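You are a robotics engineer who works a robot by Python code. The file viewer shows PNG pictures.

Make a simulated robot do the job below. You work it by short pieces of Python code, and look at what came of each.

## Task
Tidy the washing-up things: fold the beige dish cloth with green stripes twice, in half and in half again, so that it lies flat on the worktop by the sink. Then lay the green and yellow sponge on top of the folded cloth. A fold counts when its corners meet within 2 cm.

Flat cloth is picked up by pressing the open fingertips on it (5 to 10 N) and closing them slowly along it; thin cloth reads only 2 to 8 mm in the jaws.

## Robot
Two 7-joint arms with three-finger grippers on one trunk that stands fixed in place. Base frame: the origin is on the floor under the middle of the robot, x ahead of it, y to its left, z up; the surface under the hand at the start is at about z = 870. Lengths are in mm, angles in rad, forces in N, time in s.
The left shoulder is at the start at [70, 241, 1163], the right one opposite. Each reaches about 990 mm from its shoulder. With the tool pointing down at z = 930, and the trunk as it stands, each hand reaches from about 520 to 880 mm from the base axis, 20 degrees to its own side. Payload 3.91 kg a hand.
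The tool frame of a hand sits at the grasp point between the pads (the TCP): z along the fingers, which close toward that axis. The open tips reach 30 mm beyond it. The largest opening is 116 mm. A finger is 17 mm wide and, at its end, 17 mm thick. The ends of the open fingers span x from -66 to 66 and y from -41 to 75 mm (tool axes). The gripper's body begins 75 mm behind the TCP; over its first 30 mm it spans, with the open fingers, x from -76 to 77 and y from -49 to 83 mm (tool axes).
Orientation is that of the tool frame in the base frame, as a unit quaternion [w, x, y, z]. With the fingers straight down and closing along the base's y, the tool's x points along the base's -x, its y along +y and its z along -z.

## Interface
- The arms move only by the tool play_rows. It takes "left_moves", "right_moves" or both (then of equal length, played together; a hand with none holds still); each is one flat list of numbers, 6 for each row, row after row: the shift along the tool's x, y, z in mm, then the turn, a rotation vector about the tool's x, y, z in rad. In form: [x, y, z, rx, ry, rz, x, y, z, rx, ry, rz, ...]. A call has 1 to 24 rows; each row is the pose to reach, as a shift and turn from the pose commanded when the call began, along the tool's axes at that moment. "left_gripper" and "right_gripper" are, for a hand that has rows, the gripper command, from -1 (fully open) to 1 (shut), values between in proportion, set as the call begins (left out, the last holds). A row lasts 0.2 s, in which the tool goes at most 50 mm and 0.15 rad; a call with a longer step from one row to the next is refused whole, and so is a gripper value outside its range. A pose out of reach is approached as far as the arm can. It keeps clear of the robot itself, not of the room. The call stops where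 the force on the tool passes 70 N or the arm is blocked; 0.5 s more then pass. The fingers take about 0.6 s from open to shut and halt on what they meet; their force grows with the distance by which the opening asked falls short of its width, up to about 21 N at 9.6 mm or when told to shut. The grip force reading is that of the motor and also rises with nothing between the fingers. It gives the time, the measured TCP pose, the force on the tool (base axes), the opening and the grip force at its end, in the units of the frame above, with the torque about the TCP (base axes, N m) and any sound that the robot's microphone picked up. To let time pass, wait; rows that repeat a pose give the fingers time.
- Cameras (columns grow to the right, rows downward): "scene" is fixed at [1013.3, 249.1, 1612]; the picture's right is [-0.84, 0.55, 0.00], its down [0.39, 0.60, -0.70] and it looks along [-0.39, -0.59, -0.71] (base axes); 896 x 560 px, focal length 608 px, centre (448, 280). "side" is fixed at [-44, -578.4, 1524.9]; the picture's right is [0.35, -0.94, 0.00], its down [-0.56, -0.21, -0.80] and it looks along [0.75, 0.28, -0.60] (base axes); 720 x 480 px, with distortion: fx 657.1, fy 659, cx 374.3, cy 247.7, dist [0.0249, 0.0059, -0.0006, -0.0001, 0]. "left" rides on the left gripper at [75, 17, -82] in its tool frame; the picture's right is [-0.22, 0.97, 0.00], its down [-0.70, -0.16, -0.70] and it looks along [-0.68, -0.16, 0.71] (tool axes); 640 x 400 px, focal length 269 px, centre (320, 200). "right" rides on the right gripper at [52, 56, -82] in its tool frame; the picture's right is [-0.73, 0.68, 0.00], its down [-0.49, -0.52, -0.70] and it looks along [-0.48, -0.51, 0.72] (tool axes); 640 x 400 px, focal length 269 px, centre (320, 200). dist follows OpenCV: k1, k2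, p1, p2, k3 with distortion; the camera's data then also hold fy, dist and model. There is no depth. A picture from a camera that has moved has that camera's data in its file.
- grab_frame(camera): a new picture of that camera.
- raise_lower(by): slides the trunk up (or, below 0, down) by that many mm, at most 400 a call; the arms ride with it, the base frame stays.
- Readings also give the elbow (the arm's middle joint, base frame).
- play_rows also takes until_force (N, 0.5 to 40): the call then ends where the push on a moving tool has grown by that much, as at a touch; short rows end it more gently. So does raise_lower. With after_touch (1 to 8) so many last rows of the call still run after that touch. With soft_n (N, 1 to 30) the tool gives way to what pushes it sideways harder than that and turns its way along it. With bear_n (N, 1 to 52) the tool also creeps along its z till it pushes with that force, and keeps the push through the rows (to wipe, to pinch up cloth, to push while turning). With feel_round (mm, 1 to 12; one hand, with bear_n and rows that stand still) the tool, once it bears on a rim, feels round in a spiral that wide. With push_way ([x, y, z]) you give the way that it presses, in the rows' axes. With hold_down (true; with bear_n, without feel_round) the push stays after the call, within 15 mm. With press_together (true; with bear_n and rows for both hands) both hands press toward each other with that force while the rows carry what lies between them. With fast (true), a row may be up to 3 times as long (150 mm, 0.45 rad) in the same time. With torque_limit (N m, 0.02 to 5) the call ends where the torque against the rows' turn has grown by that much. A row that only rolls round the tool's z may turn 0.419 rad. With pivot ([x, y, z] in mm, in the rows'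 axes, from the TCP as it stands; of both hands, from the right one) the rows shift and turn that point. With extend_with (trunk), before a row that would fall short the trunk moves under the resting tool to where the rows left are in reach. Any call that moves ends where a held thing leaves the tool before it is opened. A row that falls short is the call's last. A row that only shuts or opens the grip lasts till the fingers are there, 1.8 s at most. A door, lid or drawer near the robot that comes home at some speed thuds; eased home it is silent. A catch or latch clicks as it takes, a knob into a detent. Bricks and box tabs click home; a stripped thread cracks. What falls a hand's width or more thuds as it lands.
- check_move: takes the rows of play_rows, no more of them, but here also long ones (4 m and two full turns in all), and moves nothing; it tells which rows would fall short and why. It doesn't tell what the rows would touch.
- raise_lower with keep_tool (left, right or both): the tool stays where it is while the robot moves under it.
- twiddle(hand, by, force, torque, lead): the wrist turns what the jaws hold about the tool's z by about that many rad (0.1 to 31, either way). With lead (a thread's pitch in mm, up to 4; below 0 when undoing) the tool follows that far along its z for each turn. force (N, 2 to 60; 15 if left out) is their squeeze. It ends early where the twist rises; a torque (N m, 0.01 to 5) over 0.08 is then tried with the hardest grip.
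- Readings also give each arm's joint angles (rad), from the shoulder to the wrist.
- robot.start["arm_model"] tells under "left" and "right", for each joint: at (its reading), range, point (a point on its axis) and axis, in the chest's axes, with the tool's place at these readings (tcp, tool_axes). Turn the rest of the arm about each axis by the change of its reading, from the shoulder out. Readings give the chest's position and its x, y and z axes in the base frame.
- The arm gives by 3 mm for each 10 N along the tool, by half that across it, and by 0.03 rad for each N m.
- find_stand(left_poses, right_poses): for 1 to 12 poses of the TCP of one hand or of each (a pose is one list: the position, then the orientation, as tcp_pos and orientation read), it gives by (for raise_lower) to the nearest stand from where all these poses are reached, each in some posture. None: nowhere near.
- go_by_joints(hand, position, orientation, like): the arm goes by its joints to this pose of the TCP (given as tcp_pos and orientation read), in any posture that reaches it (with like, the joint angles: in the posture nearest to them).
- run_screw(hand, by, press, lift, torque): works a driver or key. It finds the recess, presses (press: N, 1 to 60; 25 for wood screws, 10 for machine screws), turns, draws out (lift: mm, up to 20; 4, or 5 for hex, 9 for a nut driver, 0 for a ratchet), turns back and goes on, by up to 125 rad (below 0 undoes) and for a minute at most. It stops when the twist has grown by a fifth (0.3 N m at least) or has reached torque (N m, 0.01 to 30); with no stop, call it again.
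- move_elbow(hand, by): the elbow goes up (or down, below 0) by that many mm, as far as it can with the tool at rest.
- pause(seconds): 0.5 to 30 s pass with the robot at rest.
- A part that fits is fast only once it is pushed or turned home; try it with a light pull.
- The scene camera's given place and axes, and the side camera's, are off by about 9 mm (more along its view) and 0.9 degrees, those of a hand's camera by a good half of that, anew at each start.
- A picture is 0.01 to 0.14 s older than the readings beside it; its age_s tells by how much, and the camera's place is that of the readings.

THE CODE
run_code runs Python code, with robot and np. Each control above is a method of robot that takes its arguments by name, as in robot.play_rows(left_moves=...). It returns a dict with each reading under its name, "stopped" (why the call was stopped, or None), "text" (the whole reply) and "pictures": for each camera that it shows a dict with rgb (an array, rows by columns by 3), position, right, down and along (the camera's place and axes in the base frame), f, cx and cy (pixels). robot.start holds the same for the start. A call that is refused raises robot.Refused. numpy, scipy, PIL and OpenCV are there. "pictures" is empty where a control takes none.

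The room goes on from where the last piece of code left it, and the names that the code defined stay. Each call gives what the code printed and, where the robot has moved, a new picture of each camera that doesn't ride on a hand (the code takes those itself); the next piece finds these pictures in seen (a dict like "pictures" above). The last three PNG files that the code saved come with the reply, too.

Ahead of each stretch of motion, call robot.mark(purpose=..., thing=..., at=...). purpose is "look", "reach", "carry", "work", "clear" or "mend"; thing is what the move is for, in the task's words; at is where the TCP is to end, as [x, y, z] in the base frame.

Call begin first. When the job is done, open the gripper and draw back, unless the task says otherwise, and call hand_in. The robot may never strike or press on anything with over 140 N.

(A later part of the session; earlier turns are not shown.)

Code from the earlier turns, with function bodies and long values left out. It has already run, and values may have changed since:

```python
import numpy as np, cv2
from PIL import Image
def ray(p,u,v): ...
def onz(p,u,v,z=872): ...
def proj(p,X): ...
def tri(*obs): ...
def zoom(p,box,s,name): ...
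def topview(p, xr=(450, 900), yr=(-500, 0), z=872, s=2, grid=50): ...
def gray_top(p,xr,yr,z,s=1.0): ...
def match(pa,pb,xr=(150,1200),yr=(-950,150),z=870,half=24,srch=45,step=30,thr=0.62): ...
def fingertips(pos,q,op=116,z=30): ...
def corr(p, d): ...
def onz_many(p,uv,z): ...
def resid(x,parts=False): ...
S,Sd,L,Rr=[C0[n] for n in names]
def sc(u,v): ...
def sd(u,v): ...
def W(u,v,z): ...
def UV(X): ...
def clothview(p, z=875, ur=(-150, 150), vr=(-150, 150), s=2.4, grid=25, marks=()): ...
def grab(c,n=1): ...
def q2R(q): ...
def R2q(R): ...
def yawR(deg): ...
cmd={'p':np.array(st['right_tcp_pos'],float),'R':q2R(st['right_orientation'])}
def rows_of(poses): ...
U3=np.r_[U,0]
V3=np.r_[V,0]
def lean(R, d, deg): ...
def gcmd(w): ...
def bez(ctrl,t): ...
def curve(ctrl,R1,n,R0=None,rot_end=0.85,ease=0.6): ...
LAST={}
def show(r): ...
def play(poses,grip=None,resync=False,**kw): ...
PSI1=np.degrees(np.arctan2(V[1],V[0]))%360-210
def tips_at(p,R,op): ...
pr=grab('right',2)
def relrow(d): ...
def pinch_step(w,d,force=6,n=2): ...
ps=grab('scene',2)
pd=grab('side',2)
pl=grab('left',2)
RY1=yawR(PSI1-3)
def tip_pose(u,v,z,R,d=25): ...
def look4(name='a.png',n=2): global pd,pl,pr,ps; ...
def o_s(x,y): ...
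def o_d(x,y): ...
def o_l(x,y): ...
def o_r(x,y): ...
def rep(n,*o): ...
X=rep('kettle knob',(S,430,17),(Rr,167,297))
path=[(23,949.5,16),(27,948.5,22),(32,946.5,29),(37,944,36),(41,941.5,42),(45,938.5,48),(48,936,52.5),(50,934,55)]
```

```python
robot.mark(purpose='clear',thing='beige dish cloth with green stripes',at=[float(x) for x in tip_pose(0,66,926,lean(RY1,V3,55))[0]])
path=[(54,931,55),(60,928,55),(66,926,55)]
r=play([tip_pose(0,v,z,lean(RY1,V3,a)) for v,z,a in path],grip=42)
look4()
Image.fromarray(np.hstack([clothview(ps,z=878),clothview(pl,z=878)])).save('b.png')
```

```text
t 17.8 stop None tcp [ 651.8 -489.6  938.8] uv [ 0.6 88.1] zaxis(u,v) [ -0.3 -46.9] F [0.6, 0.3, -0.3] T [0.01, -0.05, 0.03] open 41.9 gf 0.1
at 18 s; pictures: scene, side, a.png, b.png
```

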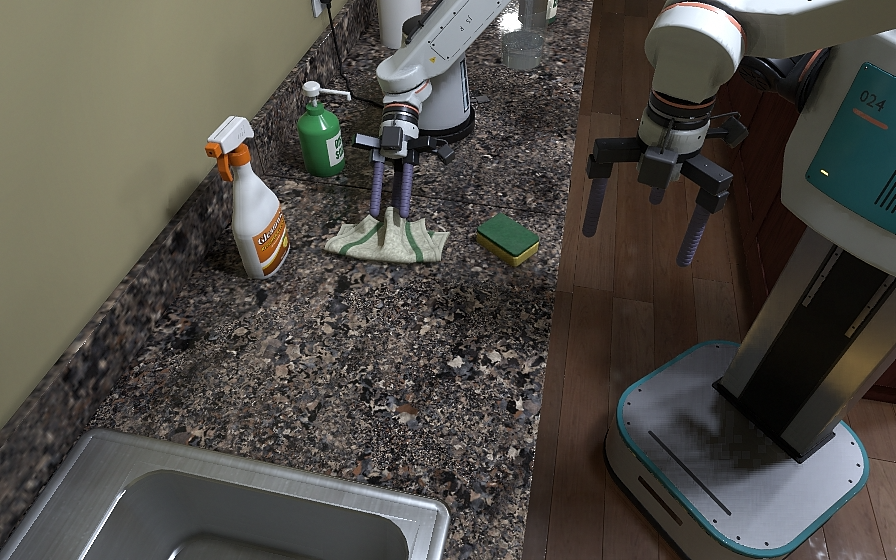

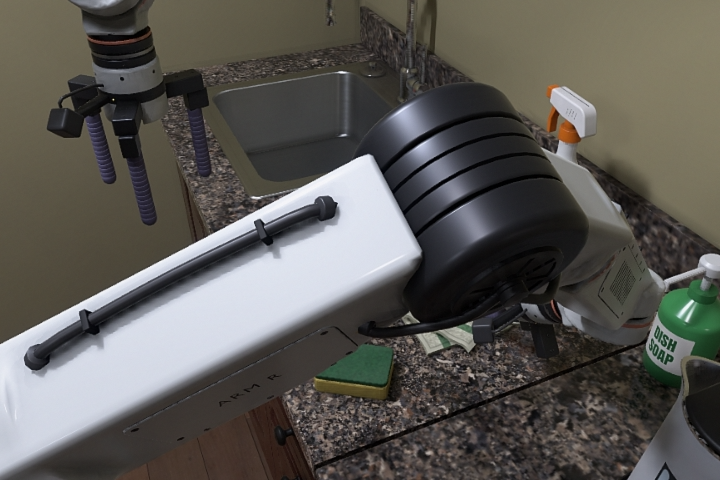

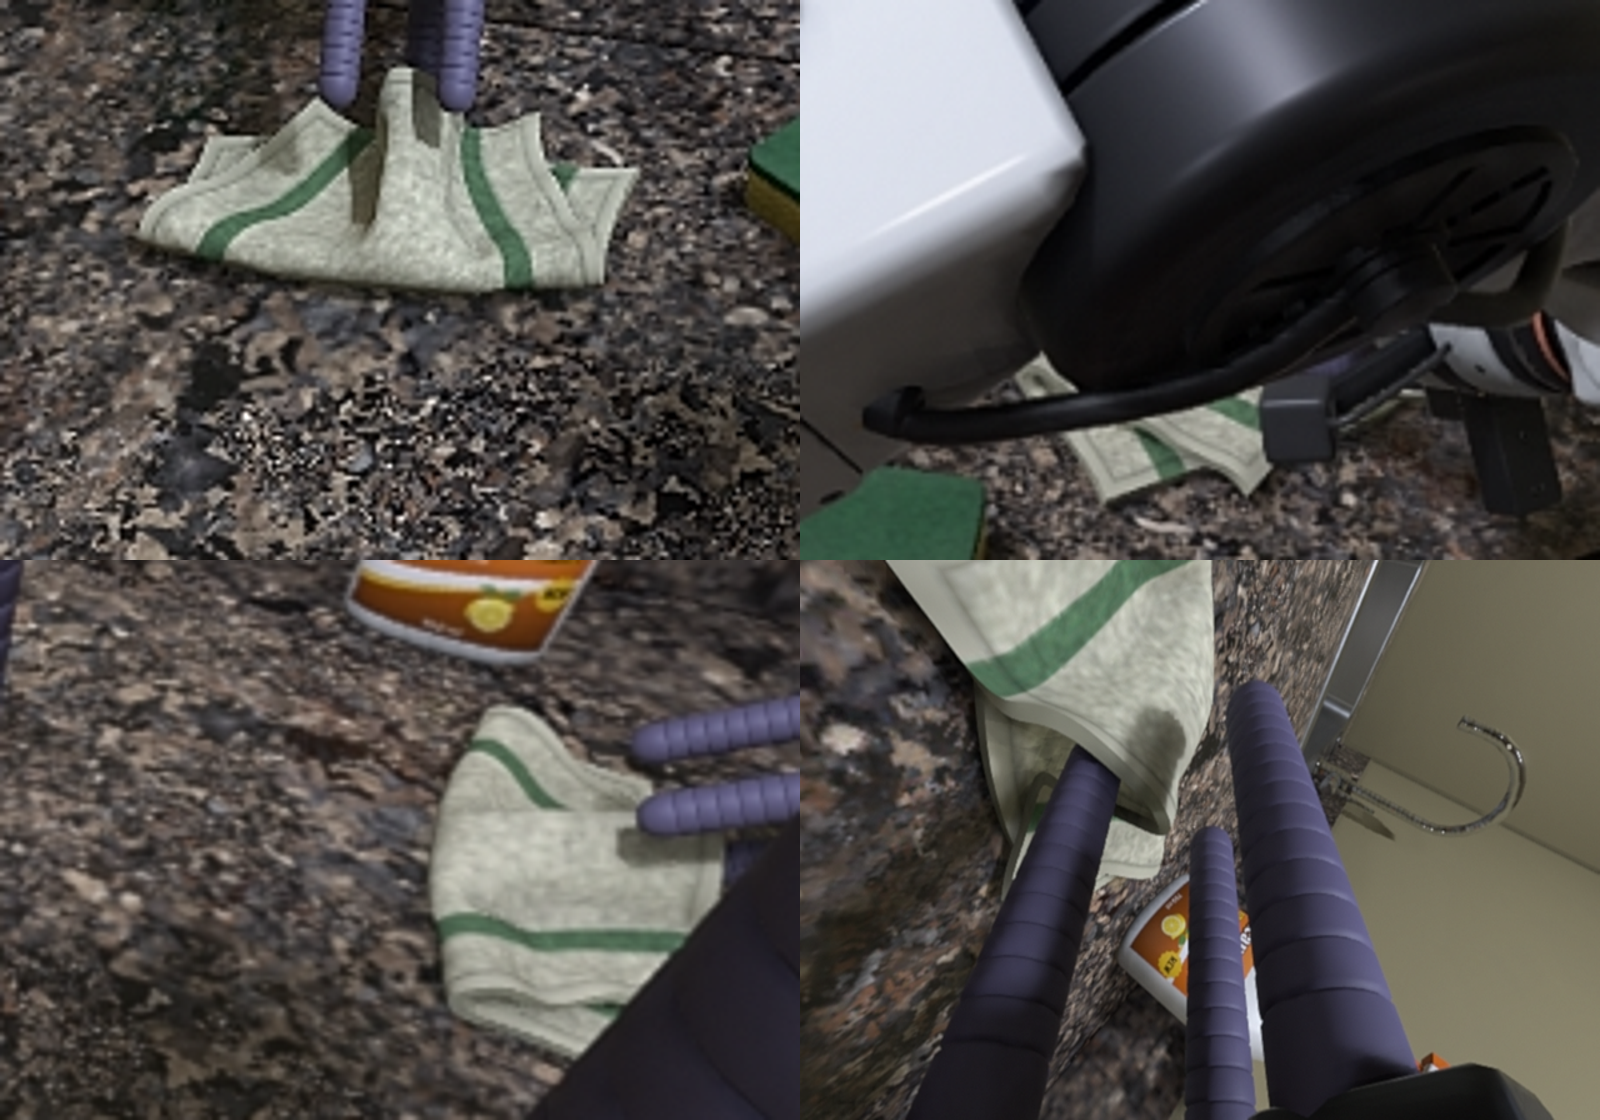

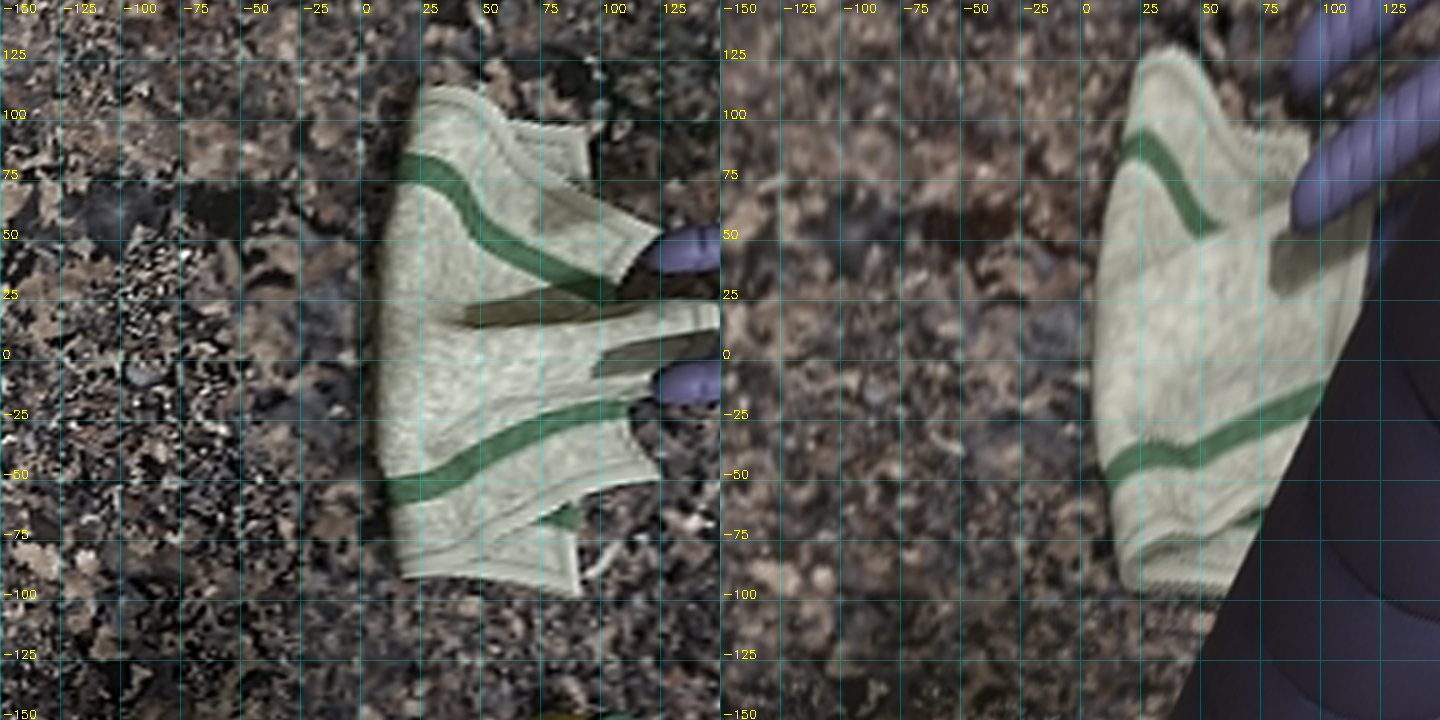

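```python
def finger_pose(u,v,z,R,op,ang=330):
    r=op/2+8.5;a=np.radians(ang)
    return (W(u,v,z)-R.apply([r*np.cos(a),r*np.sin(a),21.5]),R)
print([ (UV(X).round(1),X[2].round(1)) for X in tips_at(cmd['p'],cmd['R'],42)])
RY=yawR(PSI1-1)
path=[(95,900,52),(106,897,46),(116,895,38.5),(124,894,30.5),(129,895,22.5),(132,897,14.5),(134,900,7),(135,903,1.5),(135,904,-1)]
poses=[finger_pose(0,v,z,lean(RY,V3,a),42) for v,z,a in path]
robot.mark(purpose='clear',thing='beige dish cloth with green stripes',at=[float(x) for x in poses[-1][0]])
r=play(poses)
look4()
mk=[(*UV(X),8.5) for X in tips_at(np.array(r['right_tcp_pos']),q2R(r['right_orientation']),r['right_opening'])]
Image.fromarray(np.hstack([clothview(ps,z=878,marks=mk,vr=(-50,200)),clothview(pr,z=878,marks=mk,vr=(-50,200))])).save('b.png')
```

```text
[(array([-24.7,  59.7]), np.float64(941.2)), (array([26.3, 61.2]), np.float64(939.0)), (array([-1.5, 85.8]), np.float64(903.9))]
t 20.0 stop None tcp [ 641.1 -503.1  924.1] uv [  0.7 105.3] zaxis(u,v) [-0.2  0.9] F [0.2, 0.0, -0.4] T [-0.04, -0.01, -0.02] open 41.9 gf 0.1
at 20 s; pictures: scene, side, a.png, b.png
```

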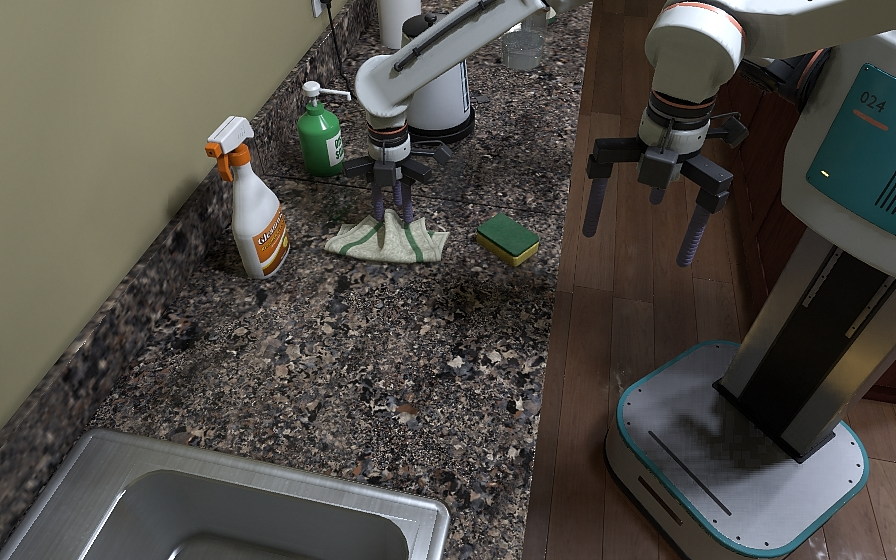

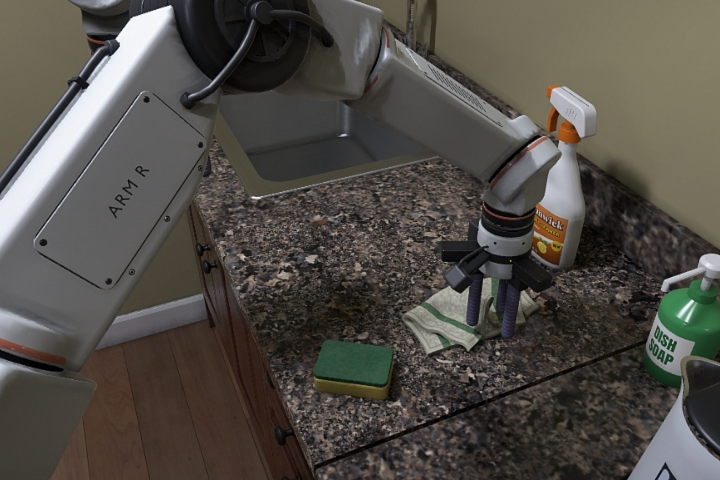

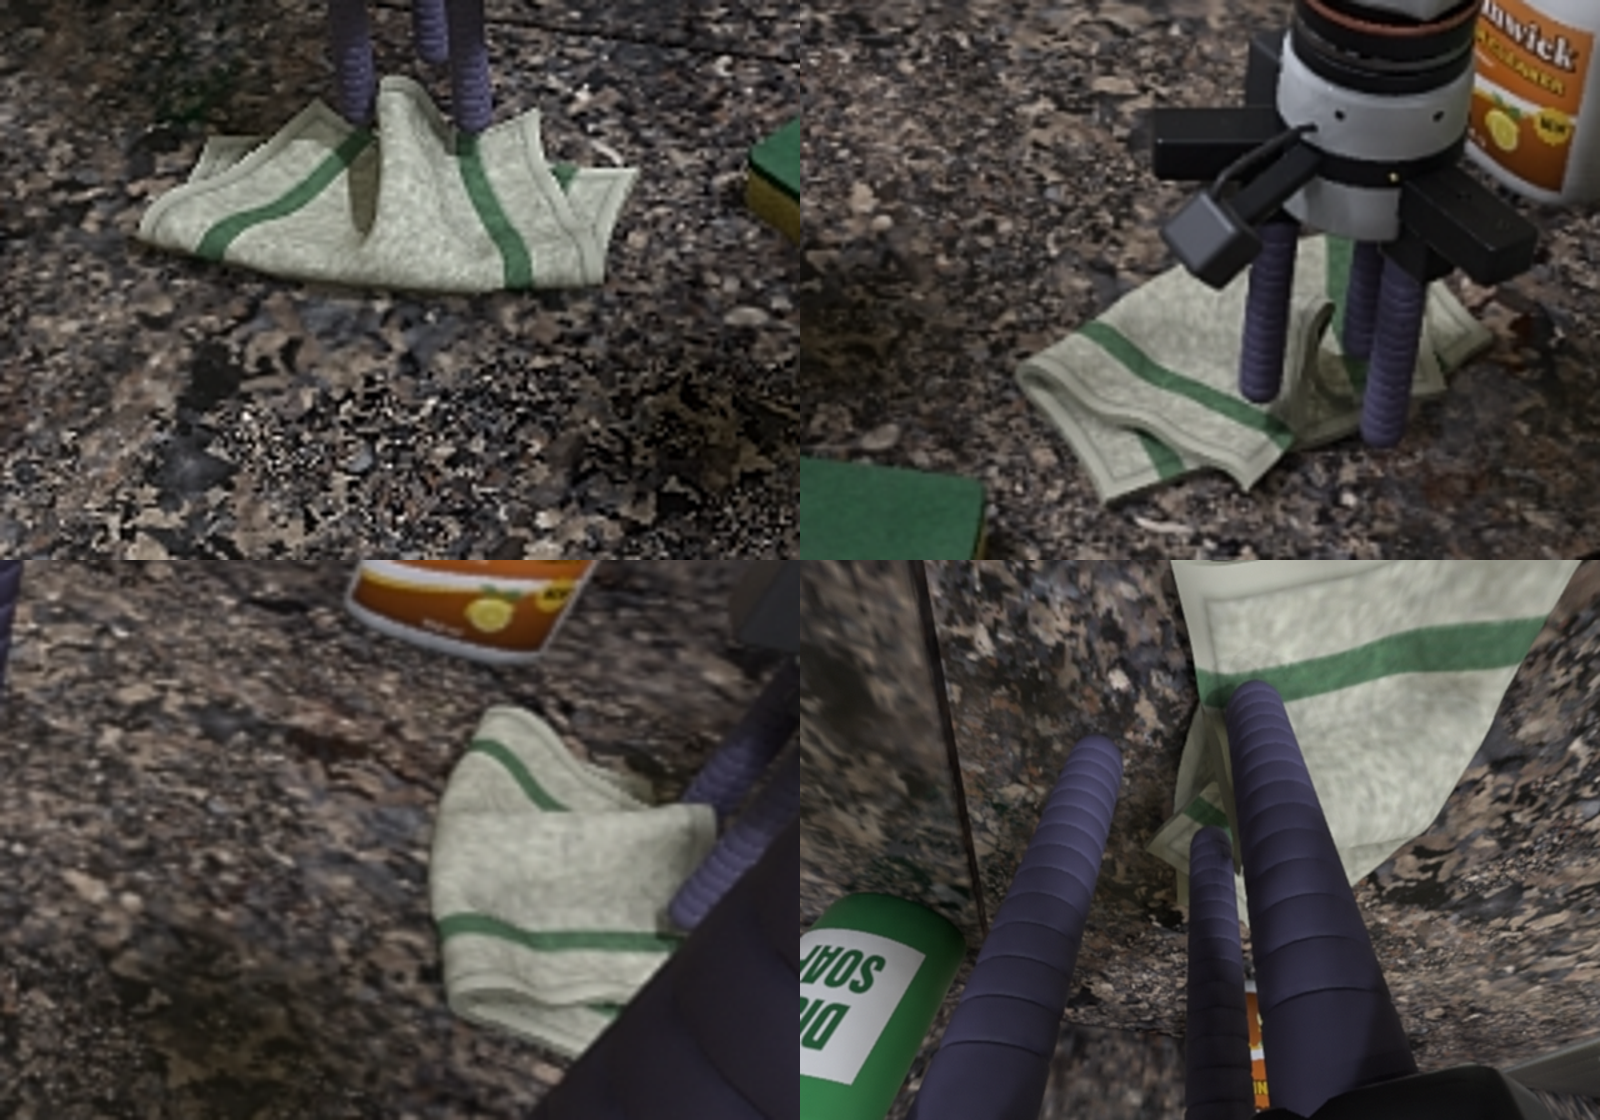

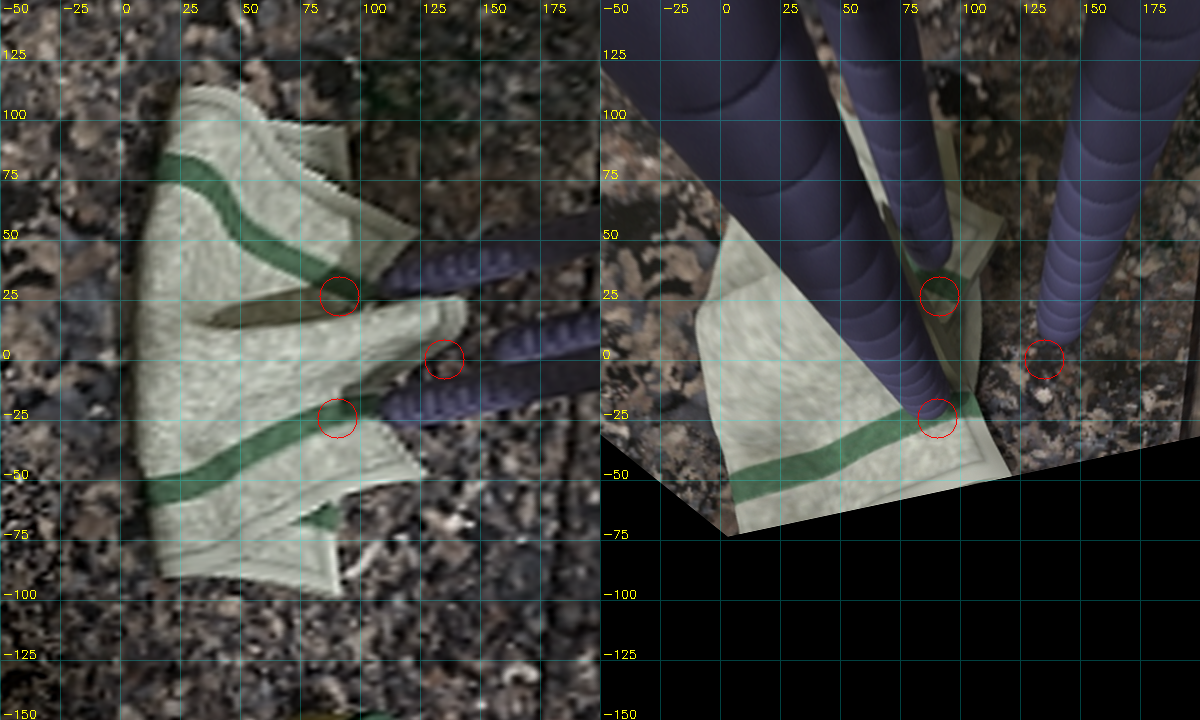

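```python
robot.mark(purpose='work',thing='beige dish cloth with green stripes',at=[float(x) for x in W(1,113,907)])
Rs=cmd['R'];p0=cmd['p'].copy()
r=play([(np.r_[p0[:2],z],Rs) for z in (916,911,907,903)],until_force=2,resync=True)
ims=[]
w0=42
for w in (54,66,78):
    r=pinch_step(w,V3*1.6,force=2.5)
    ims.append(np.array(Image.fromarray(grab('scene')['rgb'][190:290,300:470]).resize((680,400),Image.BICUBIC)))
Image.fromarray(np.hstack(ims[:2])).save('b.png')
look4()
```

```text
t 21.6 stop stopped in row 4 (right hand): the force on the tool changed by as much as was asked; the commanded pose now lies on the row's line, as far along as the tool got tcp [ 641.1 -503.9  906.5] uv [  1.2 105.9] zaxis(u,v) [-0.1  0.8] F [-0.1, -0.3, 1.7] T [0.02, -0.05, 0.04] open 41.9 gf 0.0
t 22.3 stop None tcp [ 640.4 -505.   906.2] uv [  1.4 107.2] zaxis(u,v) [-0.2  0.9] F [0.3, -0.3, 1.2] T [0.02, -0.01, 0.0] open 54.2 gf 0.1
t 23.1 stop None tcp [ 639.2 -506.8  906.7] uv [  1.6 109.4] zaxis(u,v) [-0.3  0.8] F [0.1, -0.2, 2.9] T [0.04, 0.02, 0.04] open 65.6 gf 0.0
t 23.8 stop None tcp [ 638.4 -507.6  906.6] uv [  1.5 110.5] zaxis(u,v) [-0.3  0.5] F [1.0, 0.2, 2.3] T [0.07, -0.05, 0.01] open 77.3 gf 0.0
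at 24 s; pictures: scene, side, b.png, a.png
```

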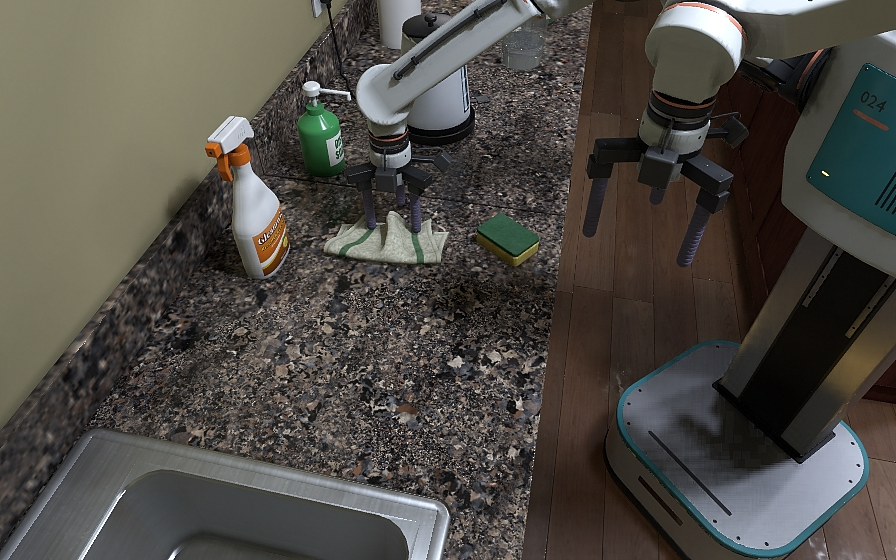

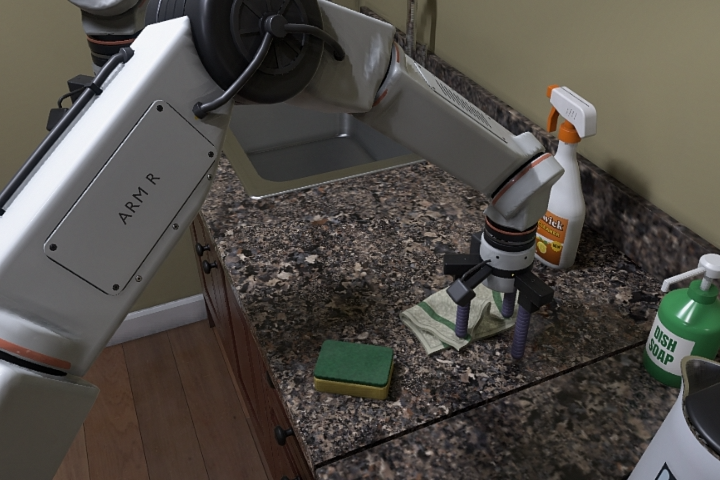

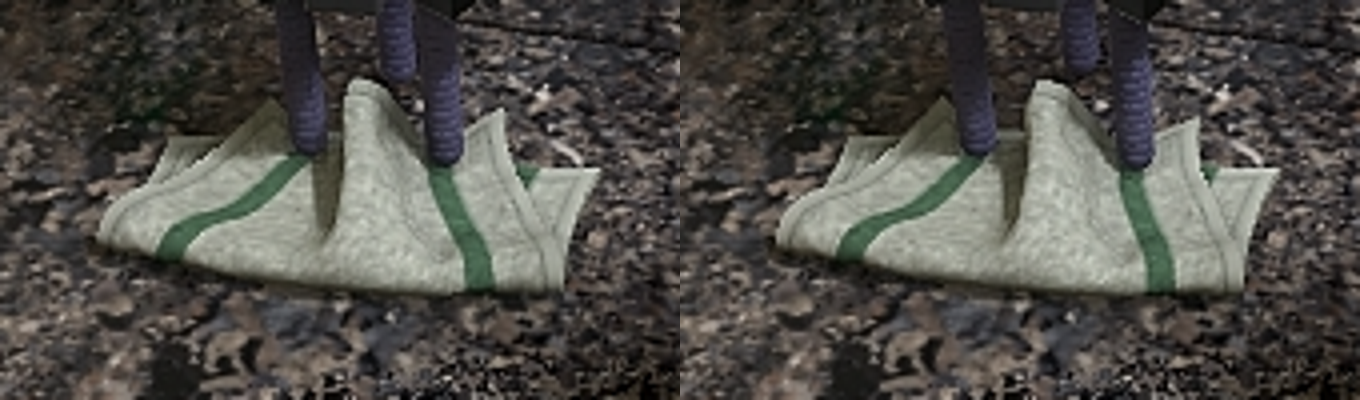

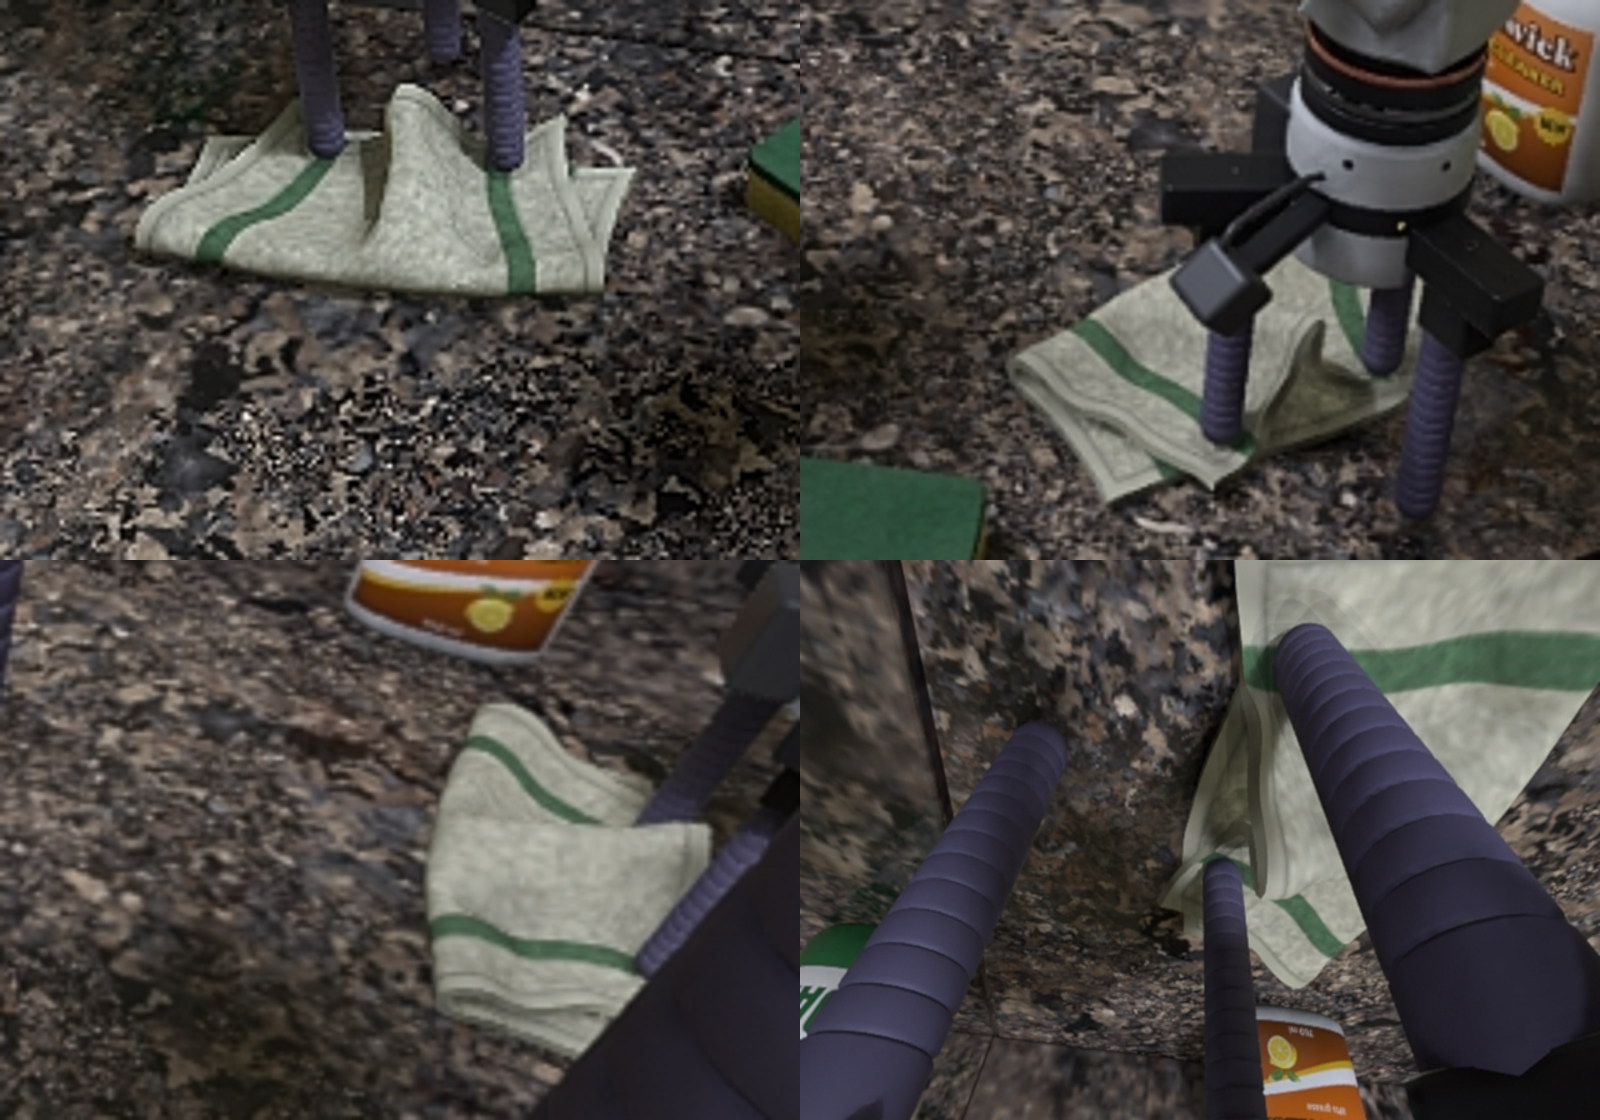

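```python
for w in (90,103,116):
    r=pinch_step(w,V3*0.6,force=2.5)
look4()
mk=[(*UV(X),8.5) for X in tips_at(np.array(r['right_tcp_pos']),q2R(r['right_orientation']),r['right_opening'])]
print(np.round(mk,1))
Image.fromarray(np.hstack([clothview(ps,z=878,marks=mk,vr=(-50,200)),clothview(pd,z=878,marks=mk,vr=(-50,200))])).save('b.png')
```

```text
t 24.6 stop None tcp [ 638.1 -508.9  905.8] uv [  2.  111.7] zaxis(u,v) [-0.1  0.8] F [-0.6, -0.2, 2.4] T [0.06, -0.05, 0.01] open 90.0 gf 0.0
t 25.6 stop None tcp [ 638.2 -509.4  906.1] uv [  2.4 112. ] zaxis(u,v) [-0.1  0.7] F [-0.2, 0.1, 3.3] T [0.06, -0.02, 0.05] open 102.7 gf 0.1
t 26.3 stop None tcp [ 637.7 -509.4  906. ] uv [  2.  112.3] zaxis(u,v) [-0.3  1. ] F [-0.6, -0.6, 3.1] T [0.07, -0.07, 0.03] open 115.1 gf 0.1
[[-54.8  78.9   8.5]
 [ 59.6  80.4   8.5]
 [  1.1 178.7   8.5]]
at 26 s; pictures: scene, side, a.png, b.png
```

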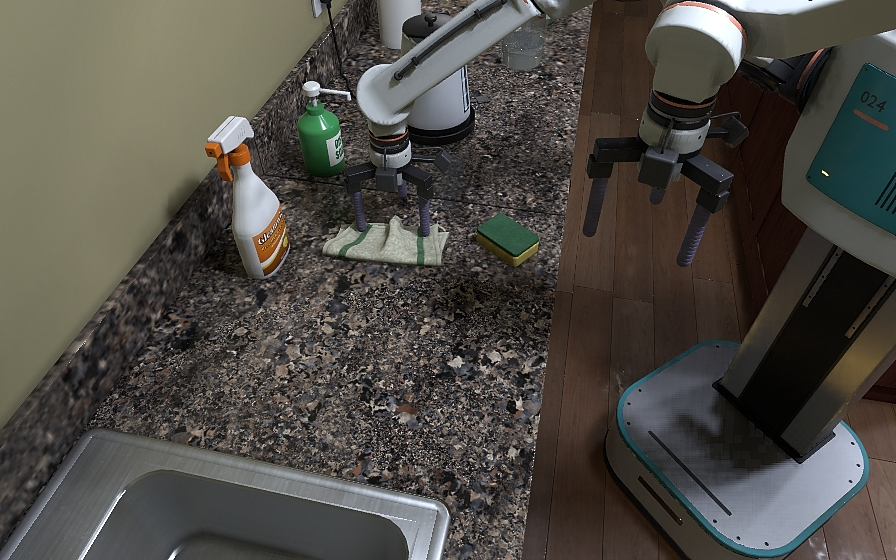

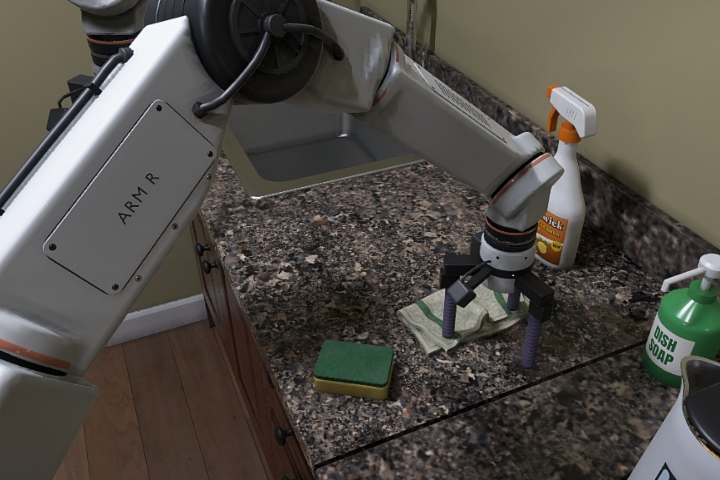

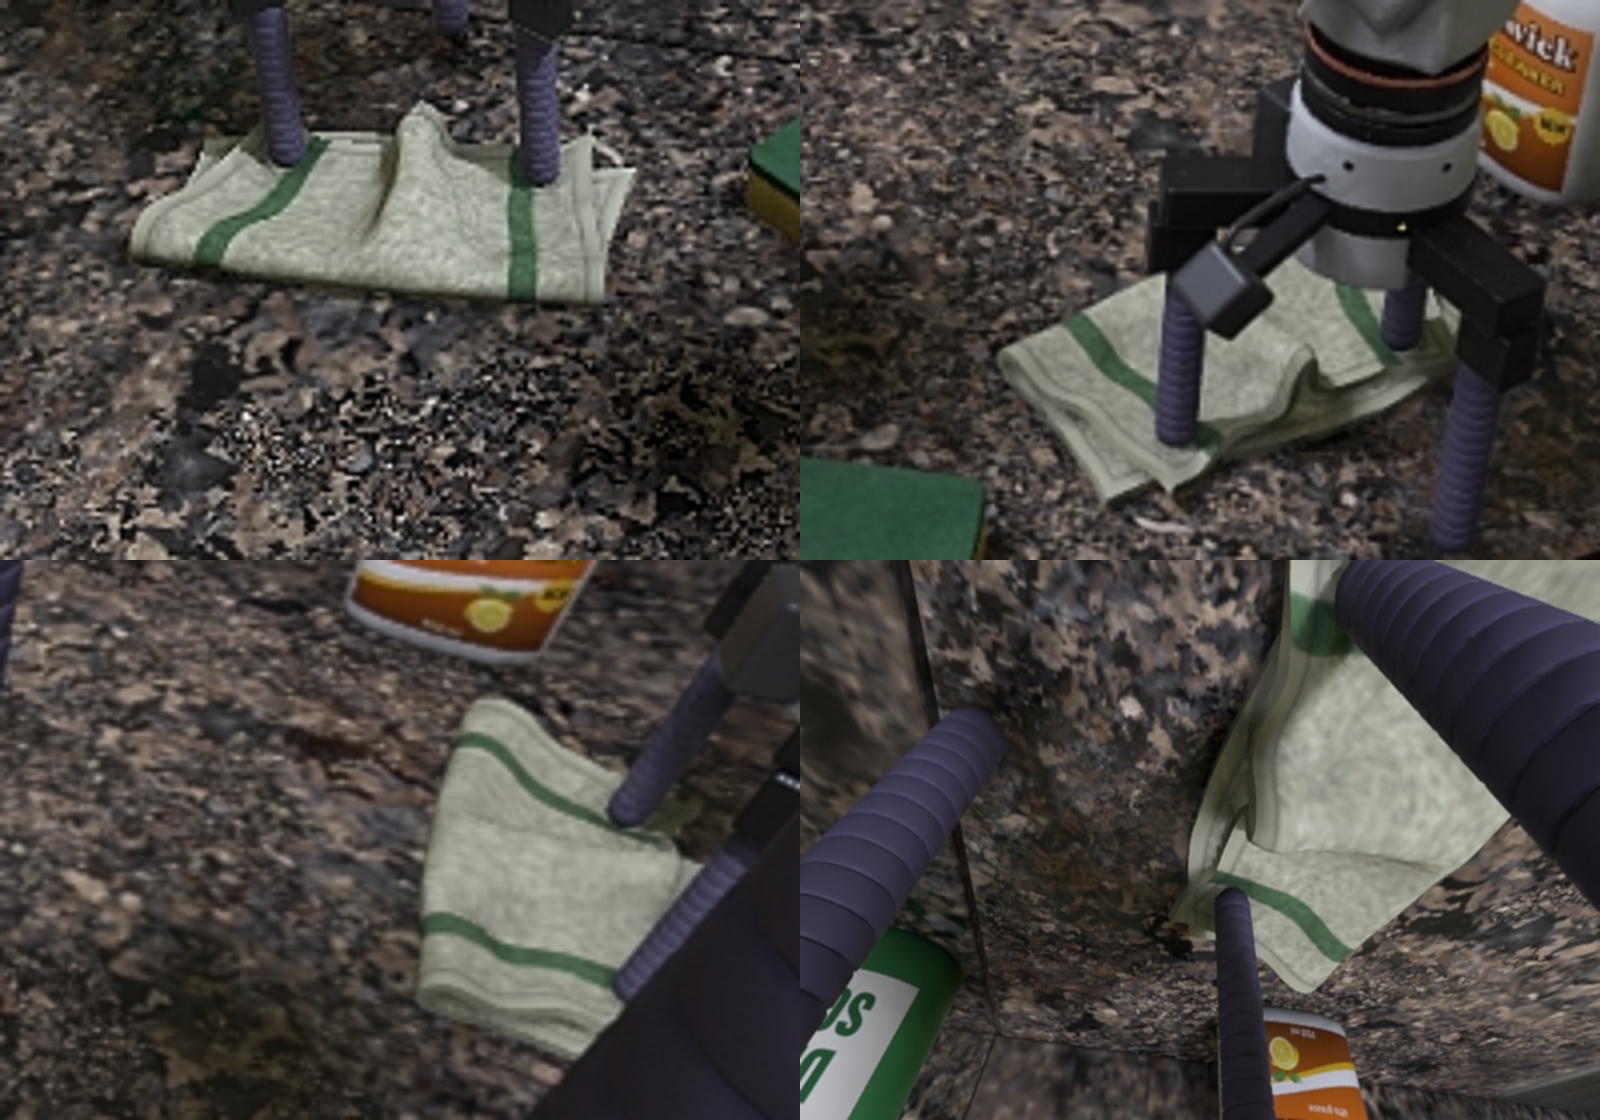

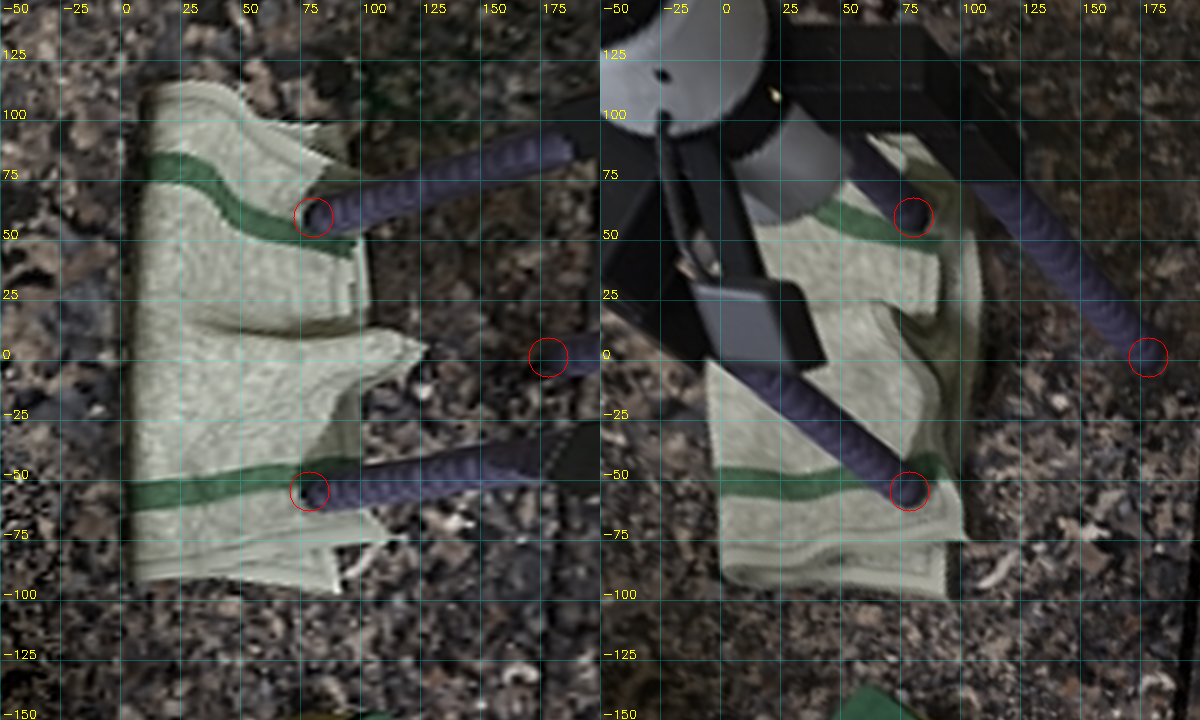

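```python
robot.mark(purpose='work',thing='beige dish cloth with green stripes',at=[float(x) for x in W(-3,109,907)])
cmd['p']=cmd['p']-[0,0,0.8]
r=play([(W(2,112,914),Rs),(W(1,110,919),Rs)])
r=play([(W(-3,102,920),Rs),(W(-6,97,917),Rs)],grip=56)
r=play([(W(-6,96,z),Rs) for z in (911,907,903)],until_force=2,resync=True)
look4('b.png')
for w in (66,76,86,96):
    r=pinch_step(w,V3*2.1+U3*0.6,force=2.5)
look4()
mk=[(*UV(X),8.5) for X in tips_at(np.array(r['right_tcp_pos']),q2R(r['right_orientation']),r['right_opening'])]
Image.fromarray(np.hstack([clothview(ps,z=878,marks=mk,vr=(-50,200)),clothview(pd,z=878,marks=mk,vr=(-50,200))])).save('c.png')
```

```text
t 27.1 stop None tcp [ 636.3 -506.   920.2] uv [ -1.2 110.6] zaxis(u,v) [-0.1  1.1] F [-0.3, 0.1, 0.2] T [-0.01, -0.01, 0.01] open 115.4 gf 0.2
t 28.0 stop None tcp [ 640.1 -492.9  917.1] uv [-6.4 98. ] zaxis(u,v) [0.1 1. ] F [-1.7, -0.9, 0.5] T [0.0, -0.01, -0.02] open 56.0 gf 0.1
t 29.3 stop stopped in row 3 (right hand): the force on the tool changed by as much as was asked; the commanded pose now lies on the row's line, as far along as the tool got tcp [ 641.1 -492.8  906.6] uv [-5.7 97.3] zaxis(u,v) [0.1 0.9] F [-1.0, 0.6, 1.9] T [0.05, 0.03, 0.05] open 56.0 gf 0.0
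t 30.0 stop None tcp [ 639.6 -492.6  906. ] uv [-7. 98.] zaxis(u,v) [-0.   0.9] F [-0.1, 0.3, 3.4] T [0.02, -0.01, 0.03] open 65.8 gf 0.0
t 30.5 stop None tcp [ 638.8 -494.6  907.1] uv [ -6.4 100.1] zaxis(u,v) [-0.   0.6] F [0.6, 0.2, 3.3] T [0.04, -0.06, 0.01] open 75.8 gf 0.1
t 31.1 stop None tcp [ 639.2 -497.3  906.7] uv [ -4.4 102. ] zaxis(u,v) [-0.1  0.5] F [-0.4, 0.3, 2.7] T [0.03, -0.05, -0.01] open 85.2 gf 0.0
t 31.9 stop None tcp [ 637.2 -499.9  905.7] uv [ -4.3 105.2] zaxis(u,v) [-0.2  0.9] F [0.3, 0.0, 2.0] T [0.04, -0.07, 0.0] open 95.9 gf 0.0
at 32 s; pictures: scene, side, b.png, a.png, c.png
```

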